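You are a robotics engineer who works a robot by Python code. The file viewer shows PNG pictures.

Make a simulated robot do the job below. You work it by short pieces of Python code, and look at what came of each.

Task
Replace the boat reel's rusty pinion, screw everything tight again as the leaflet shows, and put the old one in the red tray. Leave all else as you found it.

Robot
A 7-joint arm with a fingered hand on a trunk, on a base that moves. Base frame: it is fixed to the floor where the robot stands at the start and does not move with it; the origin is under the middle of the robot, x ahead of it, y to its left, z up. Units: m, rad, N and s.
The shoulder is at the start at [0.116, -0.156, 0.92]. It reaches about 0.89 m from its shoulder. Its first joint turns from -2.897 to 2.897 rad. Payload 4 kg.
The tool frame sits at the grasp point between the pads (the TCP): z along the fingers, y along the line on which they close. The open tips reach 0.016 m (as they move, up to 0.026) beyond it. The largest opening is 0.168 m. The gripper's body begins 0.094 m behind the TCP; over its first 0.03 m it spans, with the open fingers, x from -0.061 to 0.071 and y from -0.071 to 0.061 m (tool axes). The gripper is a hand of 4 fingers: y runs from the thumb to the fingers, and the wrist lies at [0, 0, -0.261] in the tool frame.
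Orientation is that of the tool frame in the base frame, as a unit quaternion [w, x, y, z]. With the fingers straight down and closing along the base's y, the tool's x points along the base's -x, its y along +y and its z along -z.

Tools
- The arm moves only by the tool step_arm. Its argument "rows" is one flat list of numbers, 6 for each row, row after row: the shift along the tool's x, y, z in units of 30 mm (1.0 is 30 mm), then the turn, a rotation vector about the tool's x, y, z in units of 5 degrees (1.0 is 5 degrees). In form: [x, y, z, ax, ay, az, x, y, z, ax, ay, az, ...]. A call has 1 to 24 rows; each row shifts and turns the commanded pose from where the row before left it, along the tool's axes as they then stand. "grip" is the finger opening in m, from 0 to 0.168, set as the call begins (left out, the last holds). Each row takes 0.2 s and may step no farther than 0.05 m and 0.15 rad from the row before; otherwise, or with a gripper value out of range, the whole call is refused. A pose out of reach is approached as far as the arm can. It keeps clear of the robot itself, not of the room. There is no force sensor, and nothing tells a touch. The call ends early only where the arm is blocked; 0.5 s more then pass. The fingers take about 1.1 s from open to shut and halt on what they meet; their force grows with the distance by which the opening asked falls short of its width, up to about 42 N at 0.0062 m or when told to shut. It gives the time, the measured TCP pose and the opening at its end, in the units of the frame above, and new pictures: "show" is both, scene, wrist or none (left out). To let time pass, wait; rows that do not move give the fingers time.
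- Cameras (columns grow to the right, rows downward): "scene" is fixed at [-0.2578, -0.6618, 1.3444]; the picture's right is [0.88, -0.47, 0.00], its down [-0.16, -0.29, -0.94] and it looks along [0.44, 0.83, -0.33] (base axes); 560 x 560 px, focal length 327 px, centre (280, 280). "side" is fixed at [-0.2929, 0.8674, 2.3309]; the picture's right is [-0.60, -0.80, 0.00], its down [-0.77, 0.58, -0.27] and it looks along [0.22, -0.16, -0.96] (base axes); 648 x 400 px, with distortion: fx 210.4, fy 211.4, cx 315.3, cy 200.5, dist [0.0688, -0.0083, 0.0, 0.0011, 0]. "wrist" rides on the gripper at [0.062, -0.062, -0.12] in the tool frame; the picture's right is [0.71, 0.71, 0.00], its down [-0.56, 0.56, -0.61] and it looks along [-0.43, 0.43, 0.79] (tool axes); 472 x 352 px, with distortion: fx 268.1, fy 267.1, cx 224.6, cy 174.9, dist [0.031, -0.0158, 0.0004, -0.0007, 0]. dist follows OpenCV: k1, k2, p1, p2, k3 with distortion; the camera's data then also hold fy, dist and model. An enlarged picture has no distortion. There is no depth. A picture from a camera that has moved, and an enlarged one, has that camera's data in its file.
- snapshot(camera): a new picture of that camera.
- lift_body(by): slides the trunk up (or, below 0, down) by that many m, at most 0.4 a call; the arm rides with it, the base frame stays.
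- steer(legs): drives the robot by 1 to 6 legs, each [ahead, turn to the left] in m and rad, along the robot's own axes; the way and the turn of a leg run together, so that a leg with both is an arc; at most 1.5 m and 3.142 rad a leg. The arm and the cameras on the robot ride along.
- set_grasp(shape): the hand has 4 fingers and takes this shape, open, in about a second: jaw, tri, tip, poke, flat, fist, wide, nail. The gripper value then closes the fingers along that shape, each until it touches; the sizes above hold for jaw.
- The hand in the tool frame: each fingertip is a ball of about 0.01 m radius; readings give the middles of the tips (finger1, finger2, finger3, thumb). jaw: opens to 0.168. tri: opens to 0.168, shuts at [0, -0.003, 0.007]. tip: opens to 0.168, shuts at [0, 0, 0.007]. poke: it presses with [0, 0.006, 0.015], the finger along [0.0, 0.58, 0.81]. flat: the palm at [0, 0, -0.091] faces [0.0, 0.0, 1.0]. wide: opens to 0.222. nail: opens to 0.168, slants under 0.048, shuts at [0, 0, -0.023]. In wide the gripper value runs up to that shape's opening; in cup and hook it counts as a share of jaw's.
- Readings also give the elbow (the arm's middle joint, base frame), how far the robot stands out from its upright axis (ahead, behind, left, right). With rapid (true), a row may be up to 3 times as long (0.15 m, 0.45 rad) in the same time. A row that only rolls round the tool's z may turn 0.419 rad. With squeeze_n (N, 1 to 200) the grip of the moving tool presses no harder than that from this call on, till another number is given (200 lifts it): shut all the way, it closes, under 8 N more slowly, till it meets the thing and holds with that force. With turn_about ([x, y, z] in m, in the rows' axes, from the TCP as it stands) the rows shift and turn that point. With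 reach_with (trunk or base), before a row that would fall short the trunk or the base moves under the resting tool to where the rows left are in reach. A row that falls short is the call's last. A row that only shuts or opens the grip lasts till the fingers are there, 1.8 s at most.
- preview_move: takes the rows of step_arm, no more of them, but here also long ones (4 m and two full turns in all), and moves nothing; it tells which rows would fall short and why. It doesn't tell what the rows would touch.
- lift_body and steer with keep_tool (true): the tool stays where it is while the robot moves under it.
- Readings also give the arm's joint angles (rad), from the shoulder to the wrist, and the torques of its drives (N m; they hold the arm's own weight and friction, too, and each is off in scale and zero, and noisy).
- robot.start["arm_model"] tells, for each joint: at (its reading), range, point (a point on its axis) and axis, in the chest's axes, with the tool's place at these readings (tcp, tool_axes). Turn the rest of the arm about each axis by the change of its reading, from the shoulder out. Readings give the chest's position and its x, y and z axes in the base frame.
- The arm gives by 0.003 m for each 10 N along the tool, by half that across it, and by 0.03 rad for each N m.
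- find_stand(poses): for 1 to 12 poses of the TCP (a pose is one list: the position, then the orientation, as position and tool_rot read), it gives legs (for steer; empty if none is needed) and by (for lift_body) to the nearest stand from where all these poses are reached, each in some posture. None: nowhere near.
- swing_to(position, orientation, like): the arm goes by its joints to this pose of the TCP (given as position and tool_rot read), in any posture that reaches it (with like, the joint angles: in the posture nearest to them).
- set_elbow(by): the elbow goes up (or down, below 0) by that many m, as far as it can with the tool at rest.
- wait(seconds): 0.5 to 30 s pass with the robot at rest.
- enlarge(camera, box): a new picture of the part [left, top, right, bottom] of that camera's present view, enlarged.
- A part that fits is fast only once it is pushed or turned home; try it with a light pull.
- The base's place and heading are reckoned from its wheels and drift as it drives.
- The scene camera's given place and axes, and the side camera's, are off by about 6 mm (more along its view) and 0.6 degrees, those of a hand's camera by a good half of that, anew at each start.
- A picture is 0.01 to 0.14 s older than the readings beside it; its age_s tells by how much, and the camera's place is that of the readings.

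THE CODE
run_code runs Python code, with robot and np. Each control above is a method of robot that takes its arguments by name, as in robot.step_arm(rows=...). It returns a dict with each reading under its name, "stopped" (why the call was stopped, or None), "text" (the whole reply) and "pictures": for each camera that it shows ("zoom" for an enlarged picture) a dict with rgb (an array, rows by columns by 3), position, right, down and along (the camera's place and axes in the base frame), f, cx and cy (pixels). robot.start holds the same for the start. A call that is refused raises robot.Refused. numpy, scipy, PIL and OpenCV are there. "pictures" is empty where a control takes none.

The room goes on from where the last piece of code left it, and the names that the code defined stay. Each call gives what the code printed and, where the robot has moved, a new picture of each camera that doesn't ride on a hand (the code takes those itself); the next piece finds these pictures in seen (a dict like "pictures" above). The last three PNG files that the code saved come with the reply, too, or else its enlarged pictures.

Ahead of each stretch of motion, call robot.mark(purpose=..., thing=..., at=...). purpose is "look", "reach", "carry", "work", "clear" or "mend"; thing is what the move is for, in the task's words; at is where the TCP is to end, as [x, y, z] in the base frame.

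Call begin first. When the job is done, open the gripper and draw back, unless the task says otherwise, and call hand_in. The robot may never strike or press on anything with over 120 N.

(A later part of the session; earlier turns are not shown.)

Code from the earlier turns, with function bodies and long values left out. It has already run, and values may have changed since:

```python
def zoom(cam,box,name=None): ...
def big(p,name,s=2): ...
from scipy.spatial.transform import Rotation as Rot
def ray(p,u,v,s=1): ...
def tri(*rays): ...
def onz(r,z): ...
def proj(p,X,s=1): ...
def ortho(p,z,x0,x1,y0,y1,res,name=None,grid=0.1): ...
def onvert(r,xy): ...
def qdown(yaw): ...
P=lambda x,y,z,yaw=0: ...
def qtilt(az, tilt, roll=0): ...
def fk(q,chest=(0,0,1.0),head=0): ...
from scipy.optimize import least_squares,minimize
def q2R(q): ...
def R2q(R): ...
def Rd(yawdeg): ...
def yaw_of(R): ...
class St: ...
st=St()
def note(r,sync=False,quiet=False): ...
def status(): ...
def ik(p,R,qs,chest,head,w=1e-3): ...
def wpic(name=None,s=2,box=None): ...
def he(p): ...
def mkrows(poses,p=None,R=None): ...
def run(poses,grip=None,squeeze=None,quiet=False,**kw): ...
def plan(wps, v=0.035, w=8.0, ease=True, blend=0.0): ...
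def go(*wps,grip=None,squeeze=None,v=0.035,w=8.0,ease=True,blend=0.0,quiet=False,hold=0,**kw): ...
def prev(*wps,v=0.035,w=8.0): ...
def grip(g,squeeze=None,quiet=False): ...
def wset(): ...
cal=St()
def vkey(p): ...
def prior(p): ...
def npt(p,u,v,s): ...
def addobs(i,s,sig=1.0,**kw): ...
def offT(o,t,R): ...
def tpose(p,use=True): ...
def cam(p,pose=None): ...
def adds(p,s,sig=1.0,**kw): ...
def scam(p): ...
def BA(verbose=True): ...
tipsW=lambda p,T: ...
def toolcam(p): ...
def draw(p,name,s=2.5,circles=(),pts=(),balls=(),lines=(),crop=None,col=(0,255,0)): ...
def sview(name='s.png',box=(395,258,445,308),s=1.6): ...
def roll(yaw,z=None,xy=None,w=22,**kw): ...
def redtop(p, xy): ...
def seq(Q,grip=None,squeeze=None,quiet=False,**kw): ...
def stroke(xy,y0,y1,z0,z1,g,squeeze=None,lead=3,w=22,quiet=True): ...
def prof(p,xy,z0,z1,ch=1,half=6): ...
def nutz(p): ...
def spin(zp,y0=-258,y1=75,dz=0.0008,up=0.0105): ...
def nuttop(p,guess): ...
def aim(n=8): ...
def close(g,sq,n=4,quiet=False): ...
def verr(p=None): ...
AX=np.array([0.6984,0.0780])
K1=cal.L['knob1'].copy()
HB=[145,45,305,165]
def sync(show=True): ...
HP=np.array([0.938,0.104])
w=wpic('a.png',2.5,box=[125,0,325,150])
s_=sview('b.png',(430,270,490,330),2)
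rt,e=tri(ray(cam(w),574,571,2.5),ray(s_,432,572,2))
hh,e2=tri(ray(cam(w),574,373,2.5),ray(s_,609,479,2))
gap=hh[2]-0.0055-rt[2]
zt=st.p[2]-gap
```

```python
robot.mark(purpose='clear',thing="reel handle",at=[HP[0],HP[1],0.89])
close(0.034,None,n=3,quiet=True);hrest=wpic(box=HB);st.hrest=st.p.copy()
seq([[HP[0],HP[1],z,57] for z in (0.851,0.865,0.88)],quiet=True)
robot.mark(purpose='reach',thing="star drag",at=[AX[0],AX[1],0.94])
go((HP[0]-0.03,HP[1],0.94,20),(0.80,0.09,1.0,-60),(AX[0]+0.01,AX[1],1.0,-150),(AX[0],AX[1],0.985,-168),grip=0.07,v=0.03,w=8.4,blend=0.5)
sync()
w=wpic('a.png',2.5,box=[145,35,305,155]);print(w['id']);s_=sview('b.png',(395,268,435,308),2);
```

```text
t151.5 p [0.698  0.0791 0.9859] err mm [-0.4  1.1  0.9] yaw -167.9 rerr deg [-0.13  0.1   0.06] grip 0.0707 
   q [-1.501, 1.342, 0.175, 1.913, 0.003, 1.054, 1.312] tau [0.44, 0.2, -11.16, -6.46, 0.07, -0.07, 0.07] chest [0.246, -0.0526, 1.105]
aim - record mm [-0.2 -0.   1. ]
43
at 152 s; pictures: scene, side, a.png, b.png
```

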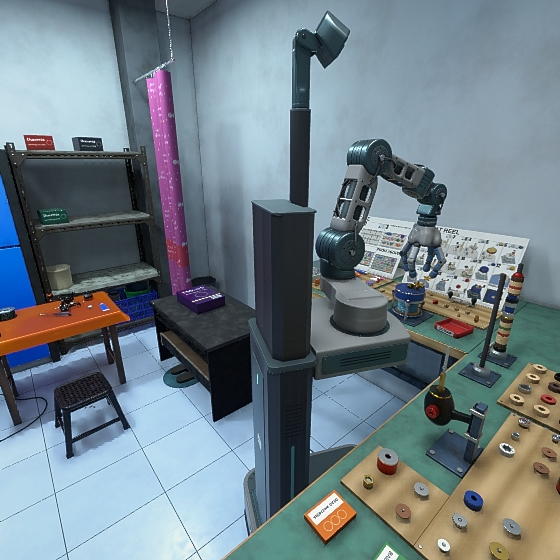

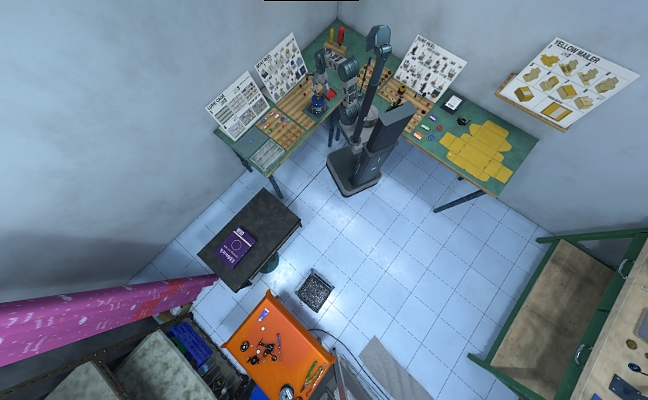

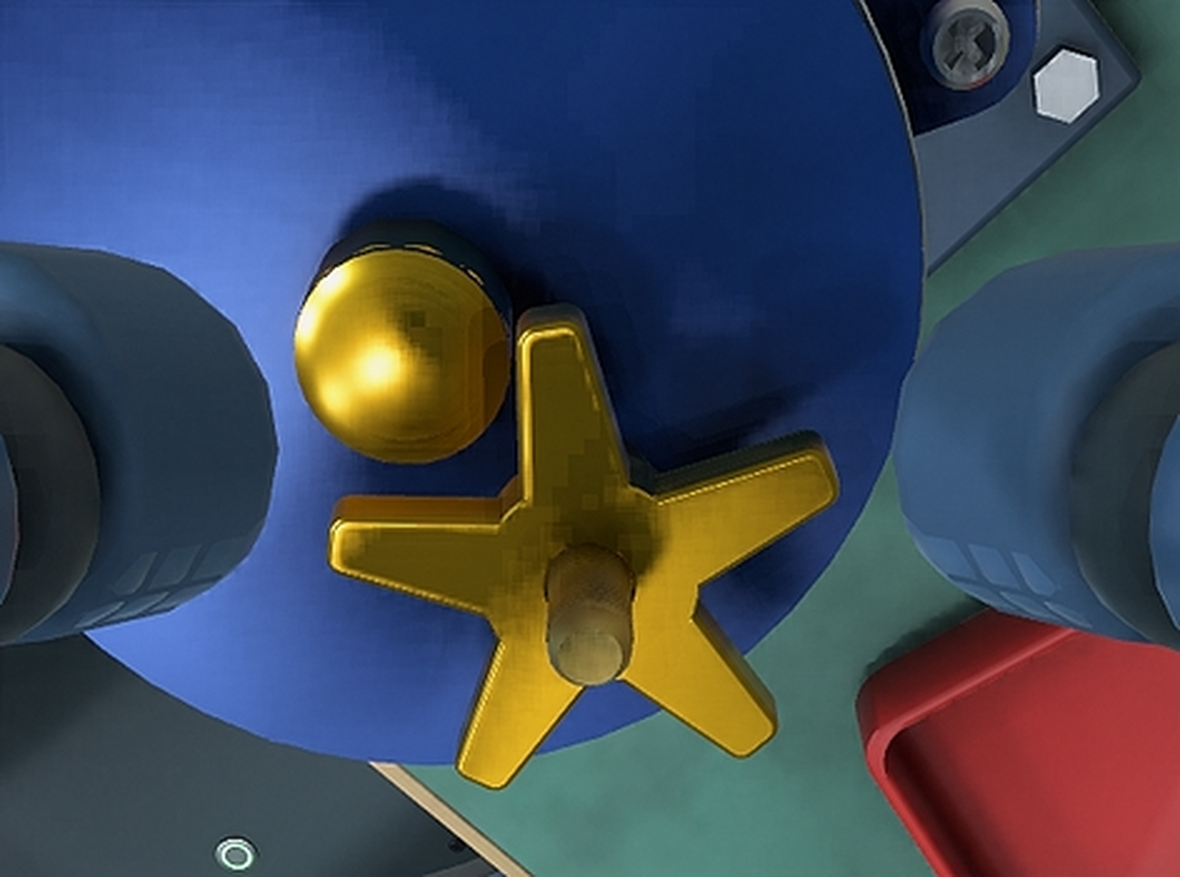

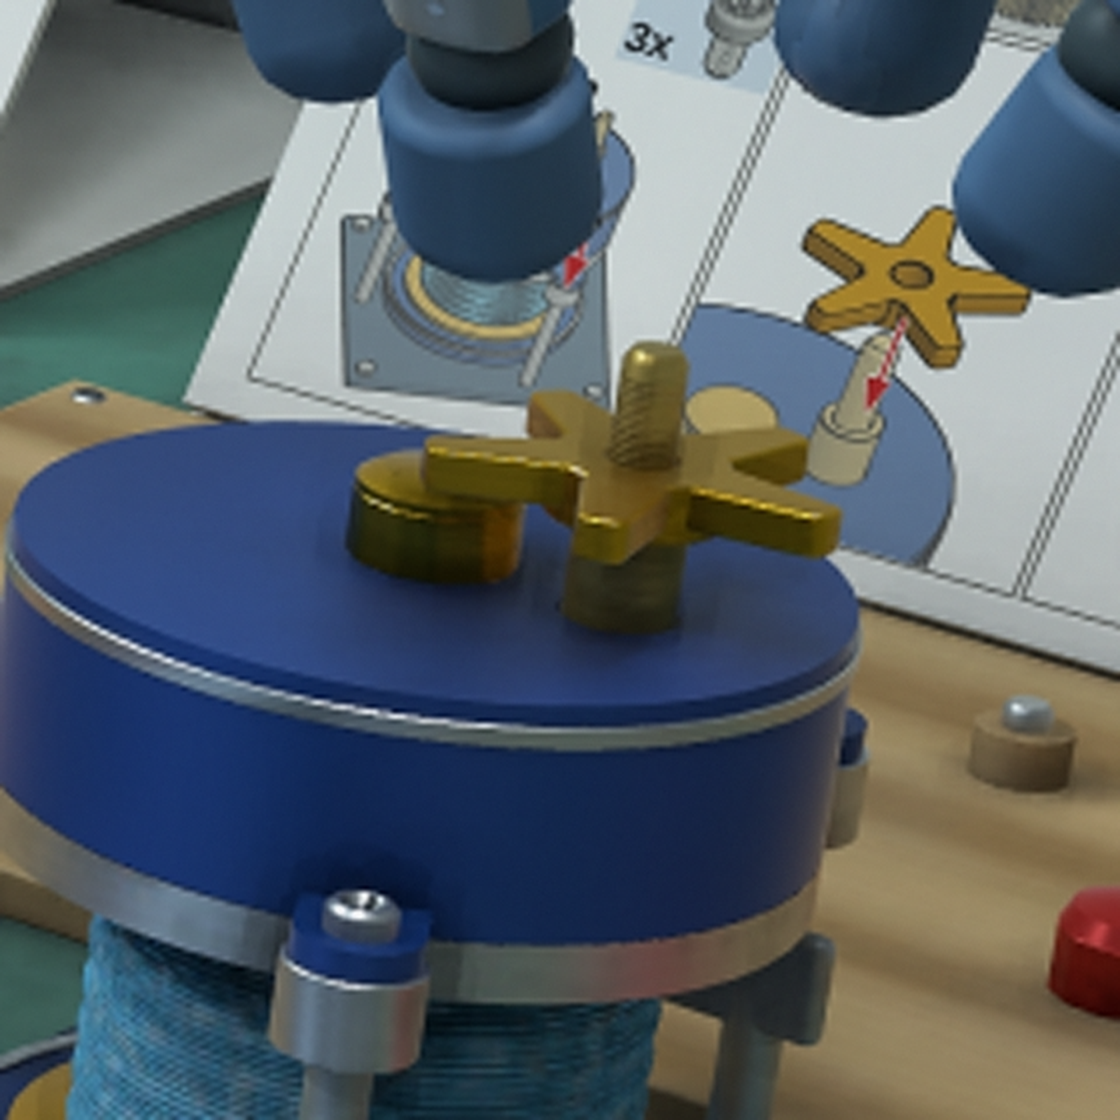

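```python
addobs(43,2.5,shaft=(590,657),scrC=(968,47),boltBR=(1066,87),stA=(548,328),stB=(832,475),stC=(759,745),stD=(478,782),stE=(334,545))
addobs(43,2.5,2,cap=(402,357))
adds(s_,2,stE=(426,443),stD=(597,520),stC=(833,508));adds(s_,2,2,cap=(440,478))
BA(['shaft','stC','stD','stE','cap','scrA','scrB','scrC']);verr()
zs=np.mean([cal.L[k][2] for k in ('stC','stD','stE')])
cw=cam(w)
def polar(X,c=None):
    c=AX if c is None else c;d_=X[:2]-c;return round(np.linalg.norm(d_)*1e3,1),round(np.degrees(np.arctan2(d_[1],d_[0])),1)
for uv in [(548,328),(832,475),(759,745),(478,782),(334,545),(515,505),(645,492),(696,598),(492,625),(522,335),(575,330)]: print(uv,polar(onz(ray(cw,*uv,2.5),zs)))
print('star bottom',onvert(ray(s_,597,560,2),cal.L['stD'][:2]),'cap edge',onvert(ray(s_,356,490,2),cal.L['cap'][:2]),onvert(ray(s_,347,545,2),cal.L['cap'][:2]),'cover',onvert(ray(s_,563,610,2),AX),onvert(ray(s_,680,615,2),AX))
RC=np.mean([cal.L[k] for k in ('scrA','scrB','scrC')],0);print(RC,[polar(cal.L[k],RC[:2]) for k in ('scrA','scrB','scrC','shaft','cap')])
```

```text
rms 0.5 he t [ 0.0609 -0.0612 -0.1278] sd [0.43 0.42 0.99] rot deg [-0.19  0.22 -0.09] scene [ 0.0089  0.0043  0.003  -0.0068 -0.0033  0.0021] off {1: array([0., 0., 0.])}
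  scrA [0.6436 0.0662 0.8872] [0.32 0.33 0.97]
  scrB [0.68   0.1641 0.8864] [0.4  0.38 1.05]
  scrC [0.7528 0.0893 0.8875] [0.27 0.26 1.05]
  shaft [0.6981 0.0779 0.9482] [0.26 0.26 0.92]
  stC [0.7034 0.0533 0.9339] [0.32 0.36 0.92]
  stD [0.6759 0.0653 0.9333] [0.35 0.36 0.92]
  stE [0.6794 0.095  0.9331] [0.33 0.31 0.93]
  cap [0.6932 0.1038 0.923 ] [0.41 0.39 1.07]
vision TCP [0.6974 0.0782 0.9854] minus cmd mm [-0.82  0.21 -0.53] rot [-0.08  0.06  0.01]
(548, 328) (np.float64(25.5), np.float64(66.3))
(832, 475) (np.float64(25.5), np.float64(-6.7))
(759, 745) (np.float64(25.3), np.float64(-79.0))
(478, 782) (np.float64(25.7), np.float64(-150.7))
(334, 545) (np.float64(25.5), np.float64(137.9))
(515, 505) (np.float64(11.1), np.float64(99.2))
(645, 492) (np.float64(10.8), np.float64(29.1))
(696, 598) (np.float64(10.5), np.float64(-41.2))
(492, 625) (np.float64(11.0), np.float64(171.2))
(522, 335) (np.float64(25.4), np.float64(71.8))
(575, 330) (np.float64(25.1), np.float64(60.8))
star bottom [0.6764 0.0648 0.9279] cap edge [0.6871 0.1112 0.9199] [0.687  0.1113 0.9121] cover [0.6945 0.0829 0.9114] [0.703  0.072  0.9129]
[0.6921 0.1066 0.887 ] [(np.float64(63.1), np.float64(-140.3)), (np.float64(58.8), np.float64(101.9)), (np.float64(63.1), np.float64(-15.9)), (np.float64(29.3), np.float64(-78.1)), (np.float64(3.0), np.float64(-69.2))]
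at 152 s; pictures: none, as the robot has not moved
```

```python
AX=np.array([0.6983,0.0779]);RC=np.array([0.6926,0.1042])
go((AX[0],AX[1],0.955,-245),(AX[0],AX[1],0.9395,-249),grip=0.062,v=0.007,w=8.4,quiet=True);sync()
robot.mark(purpose='work',thing="unscrew the star drag",at=[AX[0],AX[1],0.9395])
c=np.r_[AX,0.9395,-249];seq([c+[0,0,2e-5*(-1)**i,0] for i in range(5)],0.0,8);print(st.r['fingertips'])
SB=[125,60,325,210]
w=wpic('a.png',2.2,box=SB);s_=sview('b.png',(395,268,435,308),1.6);
```

```text
aim - record mm [0.1 0.3 0.4]
t156.6 p [0.6983 0.0758 0.9393] err mm [ 0.  -2.1 -0.2] yaw 111.3 rerr deg [-0.12  0.22  0.35] grip 0.0421 
   q [-1.562, 1.414, 0.286, 1.936, 0.002, 0.923, 2.714] tau [0.53, -0.23, -11.62, -6.37, -0.03, -0.14, 0.07] chest [0.246, -0.0526, 1.1048]
[[0.0339, 0.0009, 0.0065], [0.0003, 0.0306, 0.0055], [-0.027, 0.0001, 0.005], [-0.0002, -0.0258, 0.0055]]
at 157 s; pictures: scene, side, a.png, b.png
```

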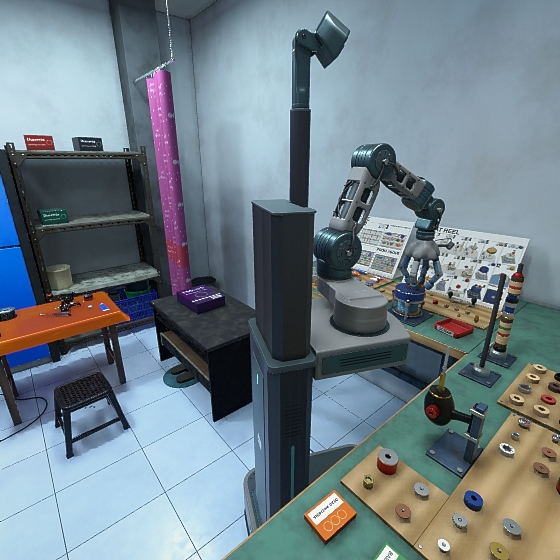

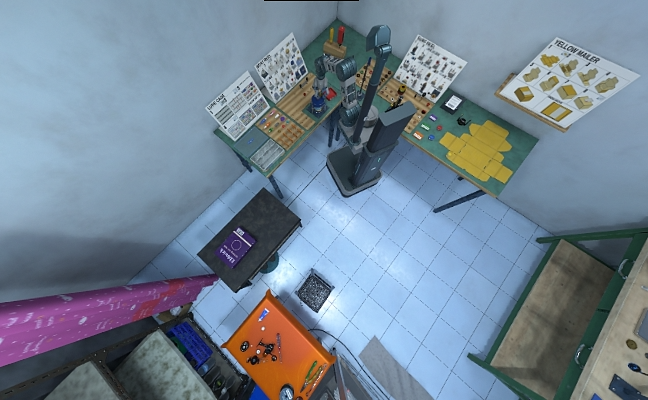

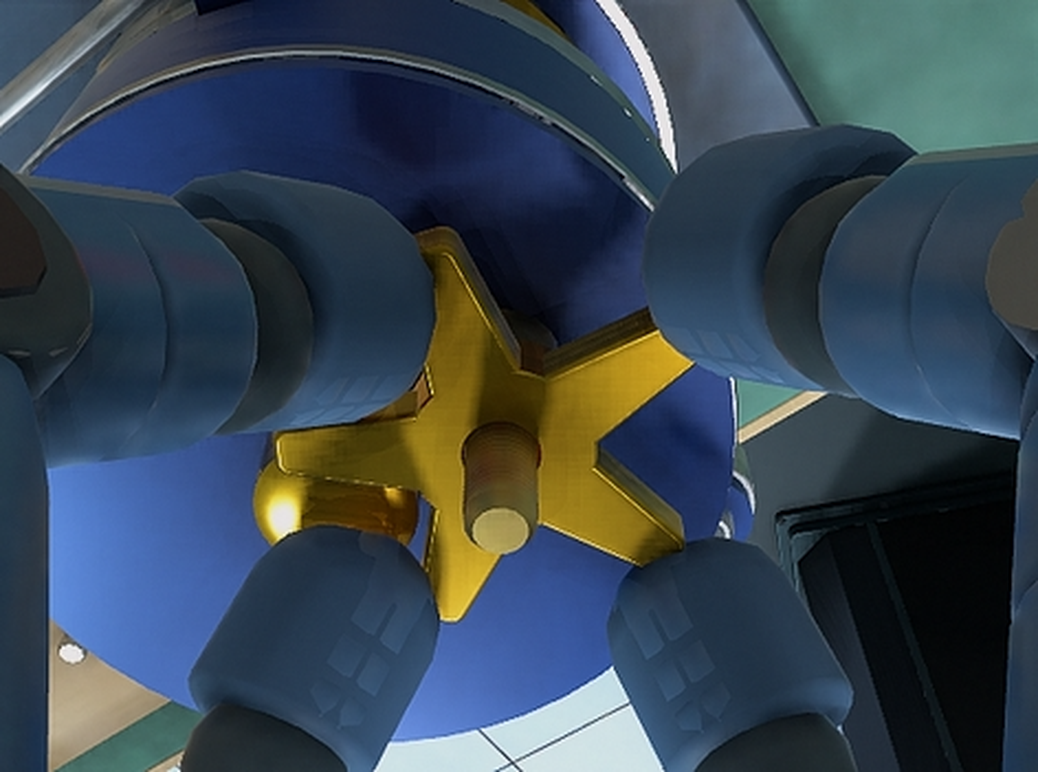

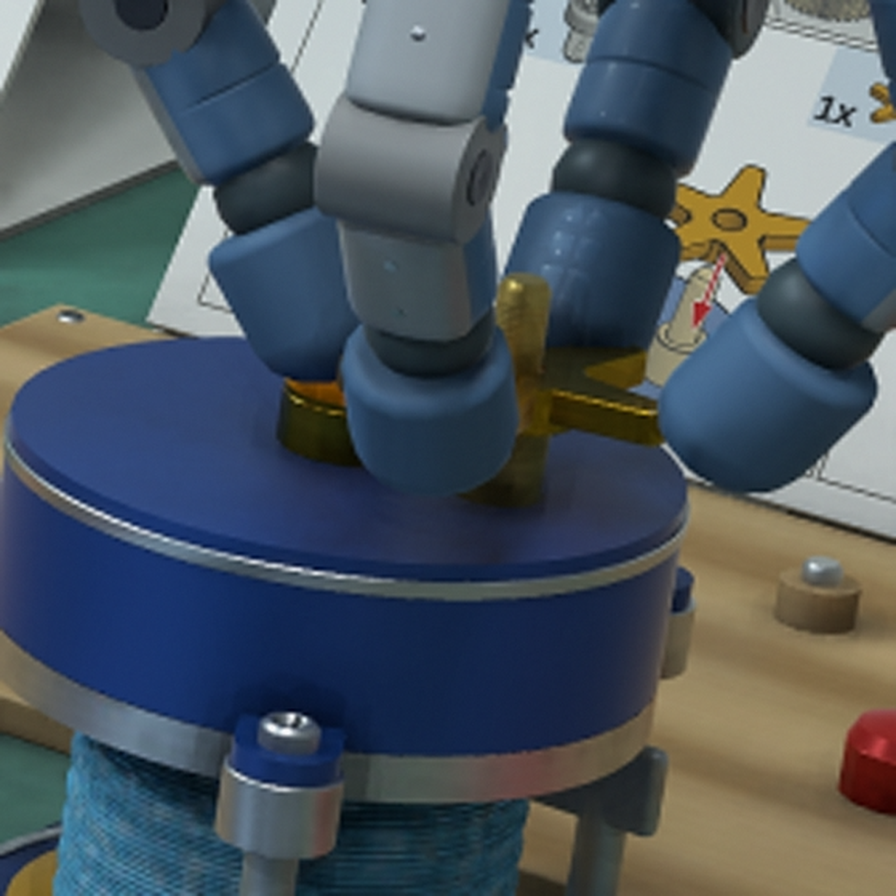

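```python
roll(-190,w=14);print(st.r['fingertips'])
w=wpic('a.png',2.2,box=SB);s_=sview('b.png',(395,268,435,308),1.6);
```

```text
t158.3 p [0.6987 0.0766 0.9405] err mm [ 0.4 -1.3  1. ] yaw 170.2 rerr deg [-0.02 -0.23  0.24] grip 0.041 
   q [-1.494, 1.342, 0.25, 1.986, 0.002, 0.904, 1.689] tau [-1.02, -1.4, -10.65, -5.59, -0.92, 0.06, 0.01] chest [0.2457, -0.0529, 1.1048]
[[0.0323, -0.0005, 0.006], [0.0, 0.0301, 0.0071], [-0.0275, -0.0001, 0.0044], [0.0001, -0.0234, 0.0049]]
at 158 s; pictures: scene, side, a.png, b.png
```

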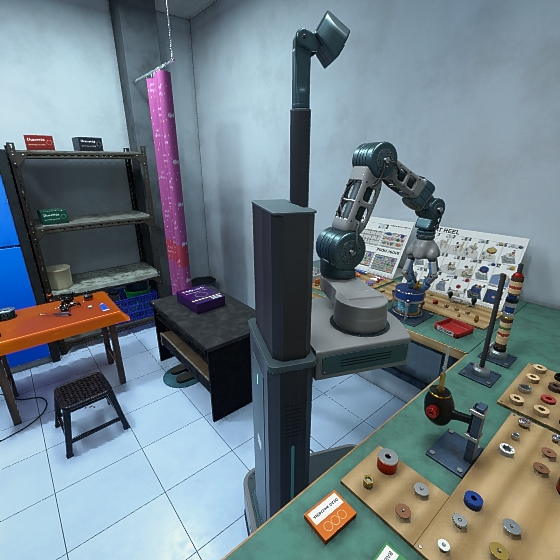

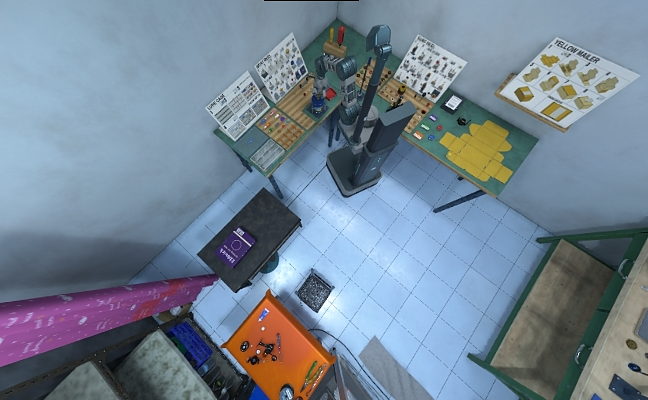

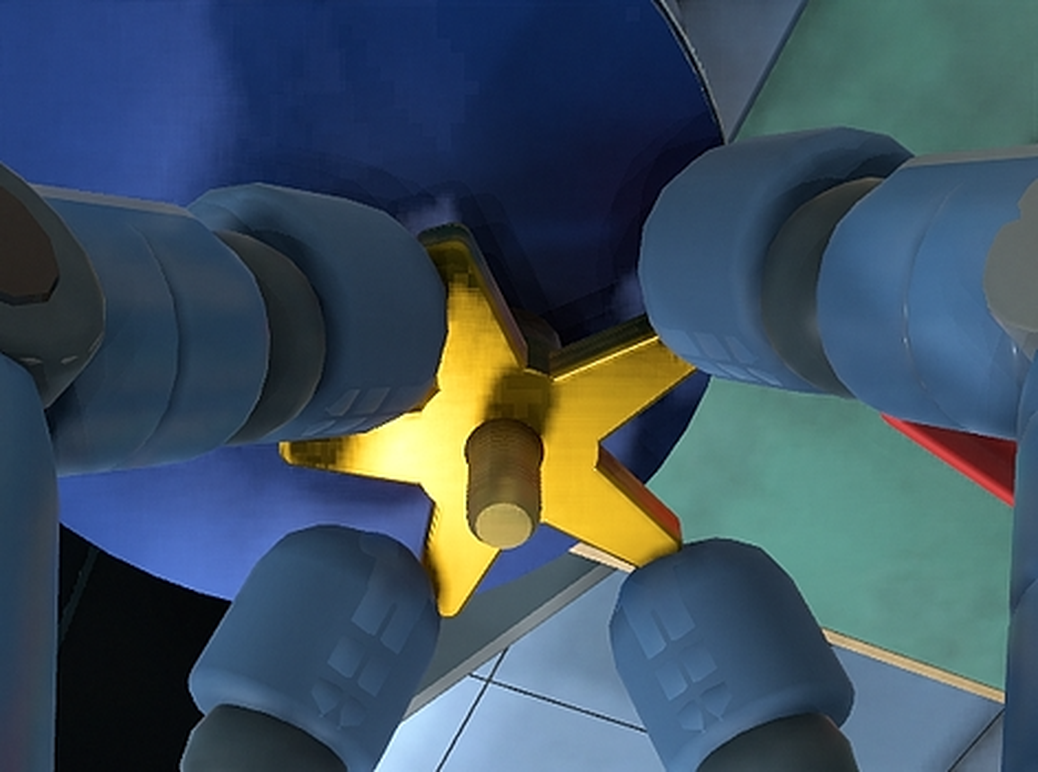

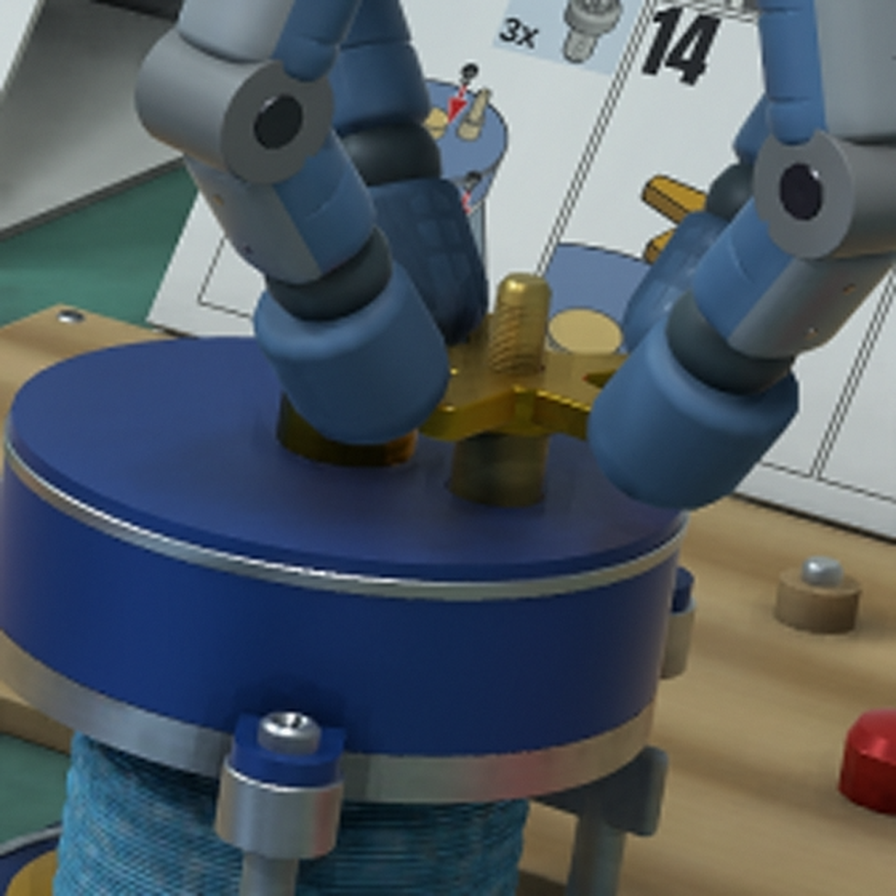

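```python
roll(75,z=0.9399,w=20);print(st.r['fingertips'])
w=wpic('c.png',2.2,box=SB)
stroke(AX,75,-249,0.9402,0.9402,0.064,lead=2,w=23,quiet=False);print(st.r['fingertips'])
w=wpic('a.png',2.2,box=SB);s_=sview('b.png',(395,268,435,308),1.6);
```

```text
t161.9 p [0.6966 0.0773 0.942 ] err mm [-1.7 -0.6  2.1] yaw 75.2 rerr deg [0.2  0.3  0.21] grip 0.0418 
   q [-1.328, 1.152, 0.168, 2.098, -0.003, 0.881, -2.908] tau [0.78, -0.04, -9.17, -5.59, -0.28, -0.75, 0.01] chest [0.2463, -0.0533, 1.1049]
[[0.0315, -0.0001, 0.0055], [0.0004, 0.0319, 0.0062], [-0.0272, -0.0005, 0.0046], [-0.0002, -0.0248, 0.0049]]
t166.8 p [0.699  0.0786 0.9406] err mm [0.7 0.7 0.4] yaw 110.9 rerr deg [ 0.01  0.41 -0.06] grip 0.0655 
   q [-1.543, 1.393, 0.283, 1.943, 0.0, 0.922, 2.724] tau [0.17, 0.14, -11.65, -5.88, 0.09, -0.11, -0.01] chest [0.2468, -0.0532, 1.1049]
[[0.0419, -0.0002, 0.0063], [0.0001, 0.0424, 0.0063], [-0.0407, 0.0007, 0.006], [0.0003, -0.0408, 0.0062]]
at 167 s; pictures: scene, side, c.png, a.png, b.png
```

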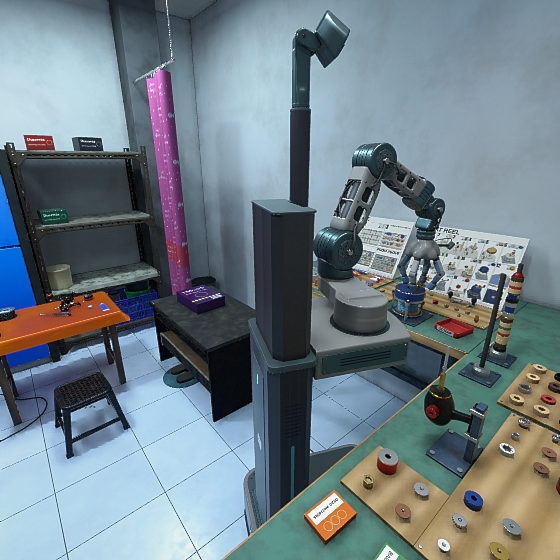

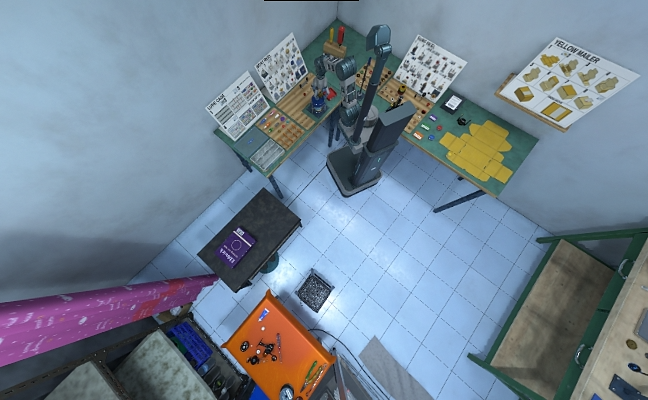

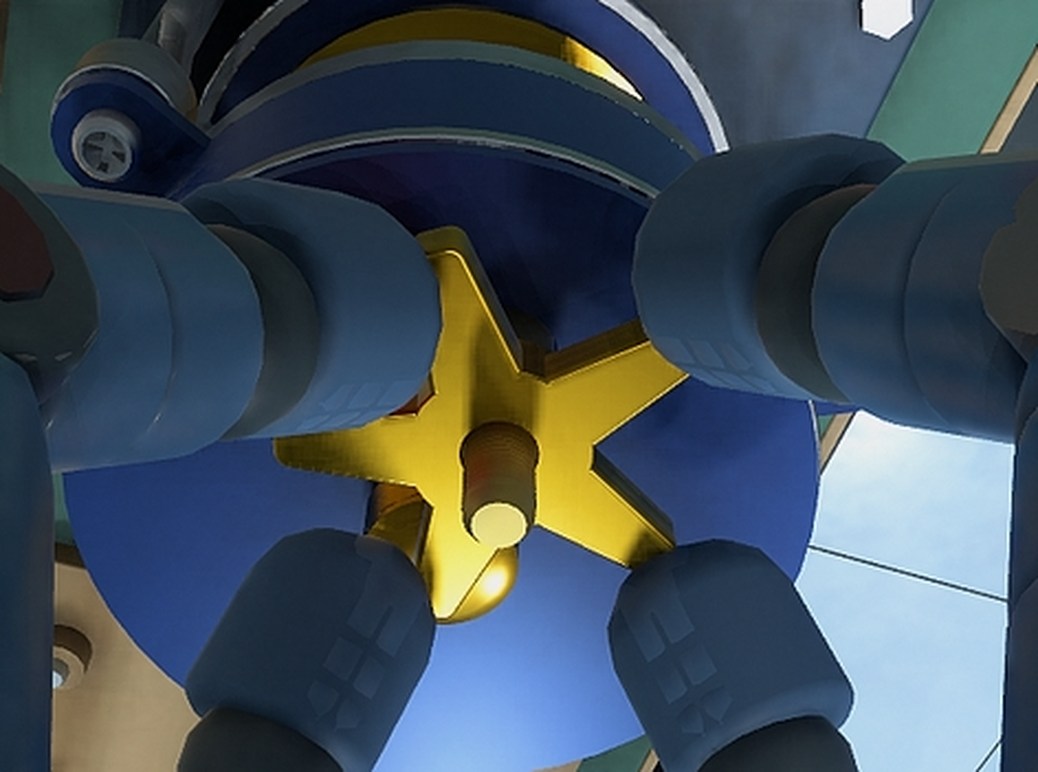

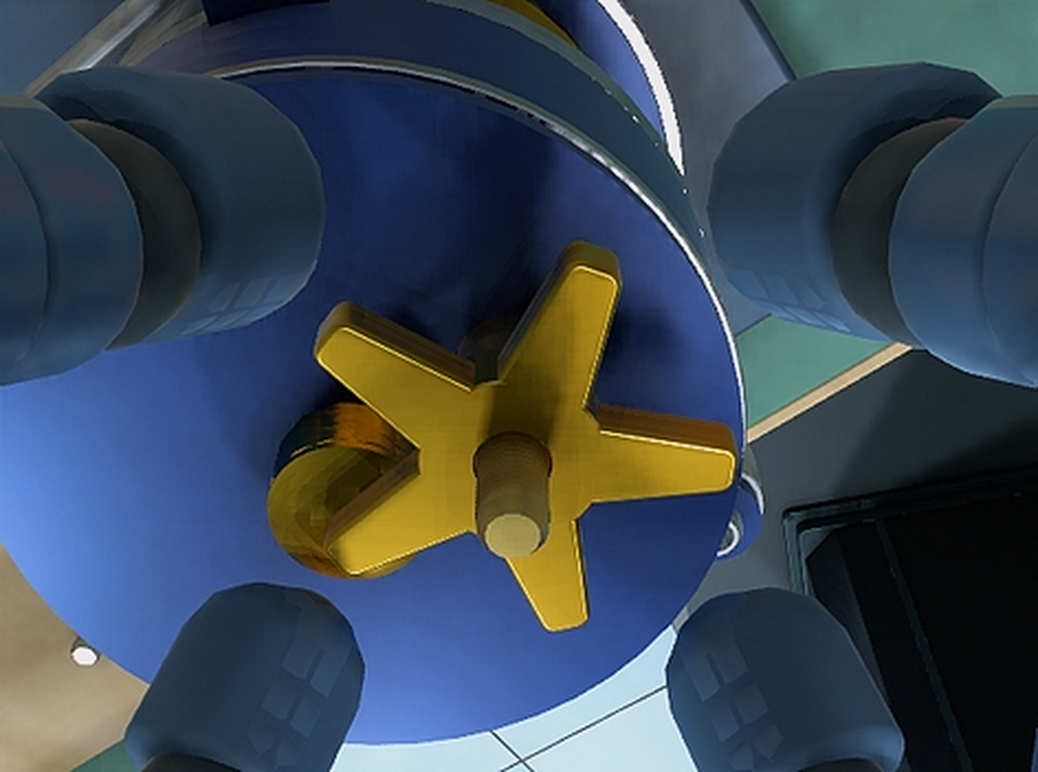

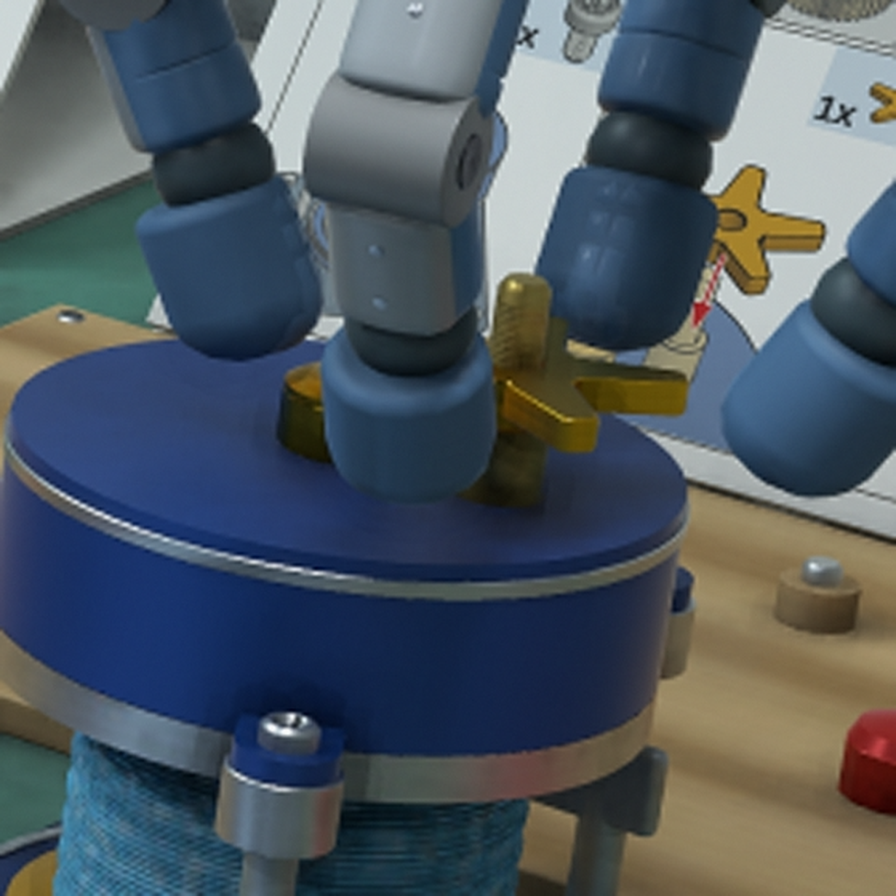

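```python
from scipy.ndimage import map_coordinates,gaussian_filter
def edgeimg(p,sig=1.0):
    im=np.sqrt(p['rgb'].astype(float));im=np.stack([gaussian_filter(im[...,c],sig) for c in range(3)],-1)
    gy,gx=np.gradient(im,axis=(0,1));return gx,gy
def escore(p,G,X,T):
    uv=proj(p,X);t=proj(p,X+1e-4*T)-uv;n=np.c_[t[:,1],-t[:,0]];n/=np.linalg.norm(n,axis=1)[:,None]+1e-12
    s=0
    for c in range(3): s=s+(map_coordinates(G[0][...,c],uv[:,::-1].T,order=1)*n[:,0]+map_coordinates(G[1][...,c],uv[:,::-1].T,order=1)*n[:,1])**2
    return np.mean(np.sqrt(np.sqrt(s)+0.02))
def circ(c,r,a0=0,a1=360,n=72):
    th=np.radians(np.linspace(a0,a1,n,endpoint=False));return np.array(c)+r*np.c_[np.cos(th),np.sin(th),0*th],np.c_[-np.sin(th),np.cos(th),0*th]
def fit(p,model,x0,steps,sigs=(3,1.5,0.9),grid=None):
    x=np.array(x0,float);steps=np.array(steps,float)
    for k,sg in enumerate(sigs):
        G=edgeimg(p,sg);f=lambda y:-escore(p,G,*model(y))
        if k==0 and grid is not None:
            x=min([x+np.array(g)*steps for g in grid],key=f)
        r=minimize(lambda y:f(x+y*steps),np.zeros(len(x)),method='Nelder-Mead',options=dict(initial_simplex=np.r_[np.zeros((1,len(x))),np.eye(len(x))*0.5**k],xatol=0.01,fatol=1e-5));x=x+r.x*steps
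    return x,-r.fun
import itertools
G2=lambda n,s=1:[np.array(g)*s for g in itertools.product(range(-n,n+1),repeat=2)]
def fitc(p,c,r,rng=4,step=0.0005,**kw):
    x,s=fit(p,lambda y:circ([y[0],y[1],c[2]],r,**kw),c[:2],[step,step],grid=G2(rng),sigs=(2,1.2,0.8));return np.r_[x,c[2]],s
def starm(c,th):
    X=[];T=[]
    for k in range(5):
        R=Rot.from_euler('z',th+72*k,degrees=True).as_matrix()
        for a,b,n in (((0.0105,-0.005),(0.0245,-0.0027),10),((0.0258,-0.0018),(0.0258,0.0018),4),((0.0245,0.0027),(0.0105,0.005),10)):
            a=np.r_[a,0];b=np.r_[b,0];u=np.linspace(0,1,n)[:,None];X.append((a+(b-a)*u)@R.T+c);T.append(np.tile(R@(b-a)/np.linalg.norm(b-a),(n,1)))
    return np.concatenate(X),np.concatenate(T)
def starfit(w,z0,name=None):
    p=cam(w);SH=cal.L['shaft'];c,s=fitc(p,SH,0.0031);p['position']=p['position']-(c-SH)
    grid=[(a,b) for a in range(0,24) for b in (-2,-1,0,1,2,3)]
    x,s2=fit(p,lambda y:starm(np.r_[SH[:2],y[1]],y[0]),[0,z0],[3,0.0007],grid=grid)
    if name: draw(p,name,s=2,circles=[(SH,0.0031)],lines=[starm(np.r_[SH[:2],x[1]],x[0])[0]])
    return round(x[0]%72,1),round(x[1],5),round(s2,2),np.round((SH-c)[:2]*1e3,1)
print(starfit(st.W[43],0.9333),starfit(st.W[44],0.9333),starfit(w,0.934,'a.png'))
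```

```text
(np.float64(65.7), np.float64(0.93311), np.float64(1.48), array([0.4, 0. ])) (np.float64(65.9), np.float64(0.93302), np.float64(1.11), array([-1.4,  1.3])) (np.float64(27.8), np.float64(0.93393), np.float64(1.52), array([ 0.9, -0. ]))
at 167 s; pictures: a.png
```

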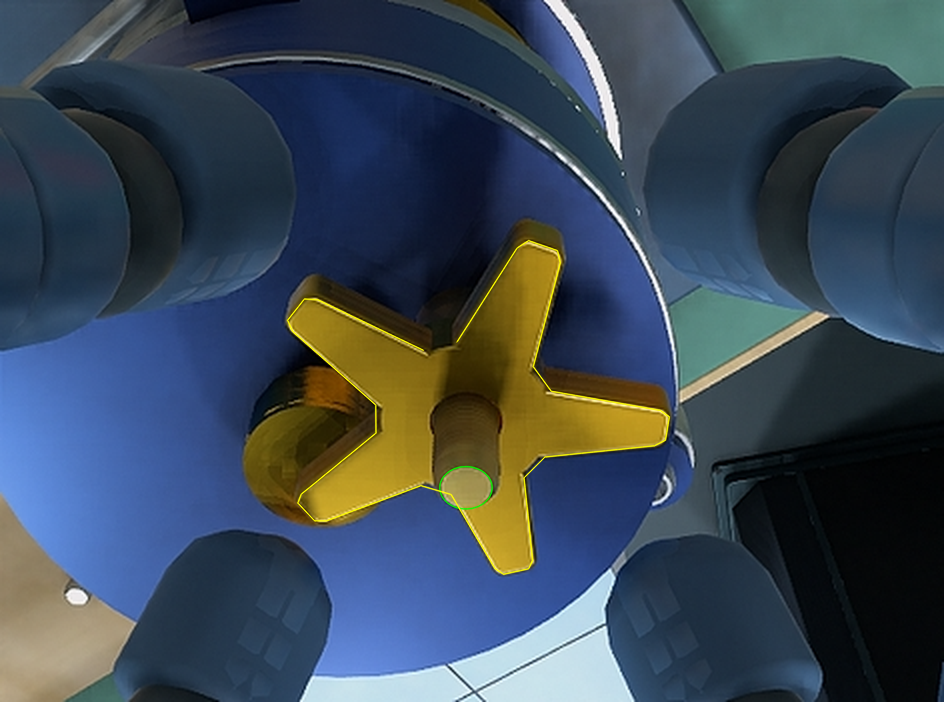

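```python
def symyaw(th,near):
    y=(th+9)%18;return y+18*np.round((near-y)/18)
th,zs=27.8,0.93393;hist=[zs]
for k in range(4):
    sync(False)
    y0=symyaw(th,-247);zt=max(0.9398,zs+0.0045)
    stroke(AX,y0,y0+324,zt,zt+0.0009,0.0,squeeze=8,lead=4,w=22);e=np.array(st.r['position'])-st.p
    a_=starfit(wpic(box=SB),zs+0.0008)
    stroke(AX,st.yaw,symyaw(th+324,-247),zt+0.0009,zt+0.0009,0.064,lead=2,w=23)
    w=wpic(box=SB);th,zs,sc_,off=starfit(w,zs+0.0008,'a.png');print(k,np.round(e*1e3,1),a_,th,zs,sc_,off);hist.append(zs)
    if hist[-1]-hist[-2]<0.0005: break
status();s_=sview('b.png',(395,268,435,308),1.6);
```

```text
0 [ 0.3 -0.3  2.3] (np.float64(55.4), np.float64(0.93428), np.float64(1.04), array([-1.2,  0.5])) 54.8 0.93488 1.54 [-0.1 -0. ]
1 [ 0.5 -1.6  0.3] (np.float64(13.8), np.float64(0.93583), np.float64(1.16), array([0.1, 0.3])) 14.0 0.9359 1.48 [-0.7  0.5]
2 [-0.2  0.2  0.7] (np.float64(46.6), np.float64(0.93782), np.float64(1.3), array([0.2, 0.3])) 48.5 0.93591 1.5 [0.2 0.9]
t194.3 p [0.6973 0.0769 0.9412] err mm [-1.  -1.  -0.1] yaw 113.0 rerr deg [0.16 0.03 0.  ] grip 0.0639 
   q [-1.545, 1.398, 0.274, 1.948, -0.002, 0.92, 2.684] tau [0.5, -0.41, -12.02, -6.38, 0.08, -0.11, -0.01] chest [0.2481, -0.0522, 1.1048]
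at 194 s; pictures: scene, side, a.png, b.png
```

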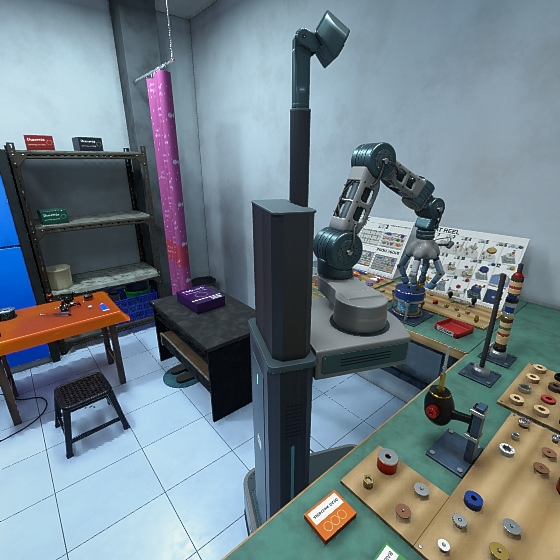

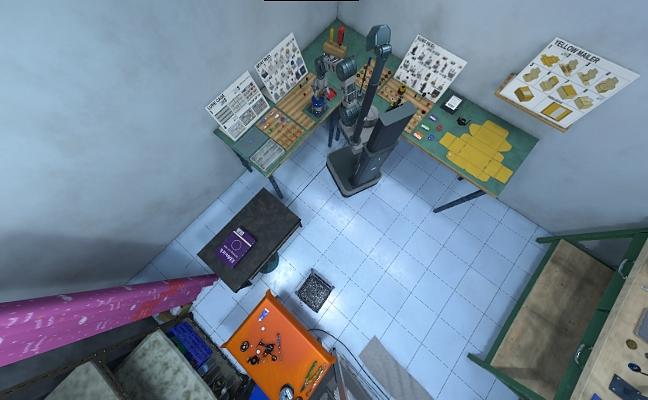

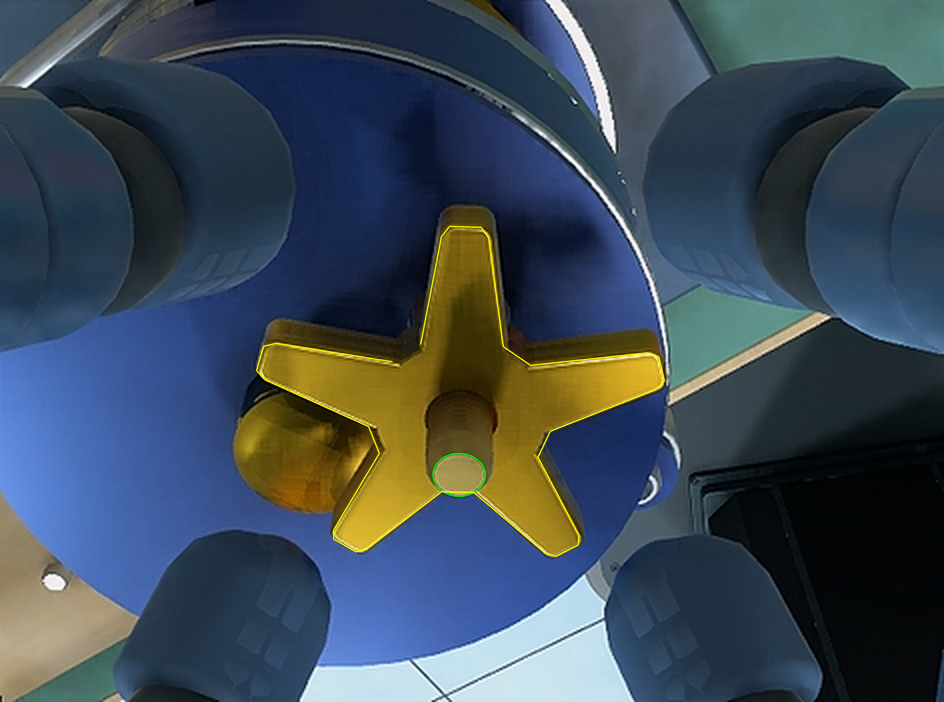

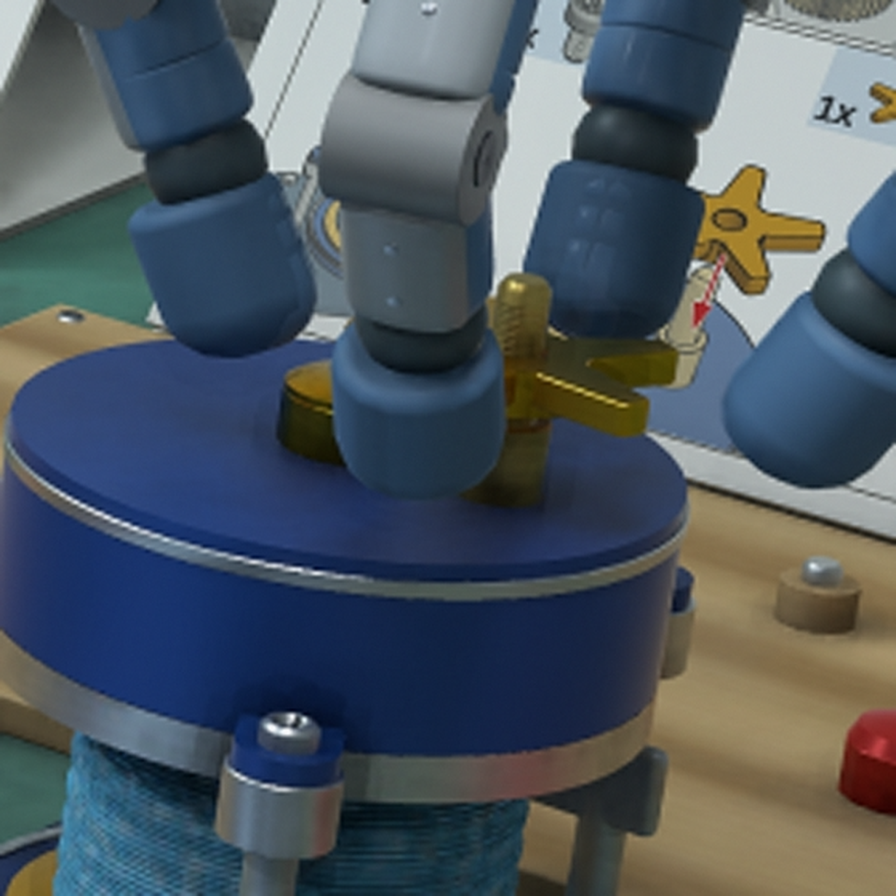

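```python
sync()
robot.mark(purpose='carry',thing="star drag, to its peg on the board",at=[0.9234,0.1784,0.826])
y0=symyaw(th,-248);c=np.r_[AX,0.9400,y0];seq([c+[0,0,2e-5*(-1)**i,0] for i in range(5)],0.0,8);print(st.r['fingertips'])
w=wpic(box=SB);print(starfit(w,zs+0.001))
go((AX[0],AX[1],0.951,y0),v=0.004);print(st.r['fingertips'])
w=wpic('a.png',2.2,box=SB);s_=sview('b.png',(395,268,435,308),1.6);
```

```text
aim - record mm [ 0.2 -0.3  0.5]
t195.7 p [0.6985 0.0772 0.9414] err mm [ 0.2 -0.7  1.4] yaw 111.8 rerr deg [0.   0.   0.26] grip 0.0402 
   q [-1.546, 1.396, 0.276, 1.95, -0.002, 0.918, 2.709] tau [0.19, 0.03, -11.57, -6.08, 0.0, -0.11, 0.03] chest [0.2478, -0.052, 1.1048]
[[0.0262, -0.0002, 0.0059], [-0.0001, 0.032, 0.0057], [-0.0316, -0.0012, 0.0072], [-0.0006, -0.0259, 0.0055]]
(np.float64(48.9), np.float64(0.93652), np.float64(1.31), array([0.1, 0.4]))
t197.1 p [0.6986 0.0784 0.9505] err mm [ 0.3  0.5 -0.5] yaw 111.8 rerr deg [0.06 0.09 0.26] grip 0.0407 
   q [-1.539, 1.391, 0.257, 1.939, -0.002, 0.948, 2.709] tau [0.86, 0.51, -11.92, -6.61, 0.34, -0.49, 0.08] chest [0.2478, -0.0518, 1.1048]
[[0.0242, 0.0003, 0.0048], [-0.0001, 0.032, 0.0057], [-0.0316, -0.0012, 0.0072], [-0.0009, -0.0252, 0.0048]]
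at 197 s; pictures: scene, side, a.png, b.png
```

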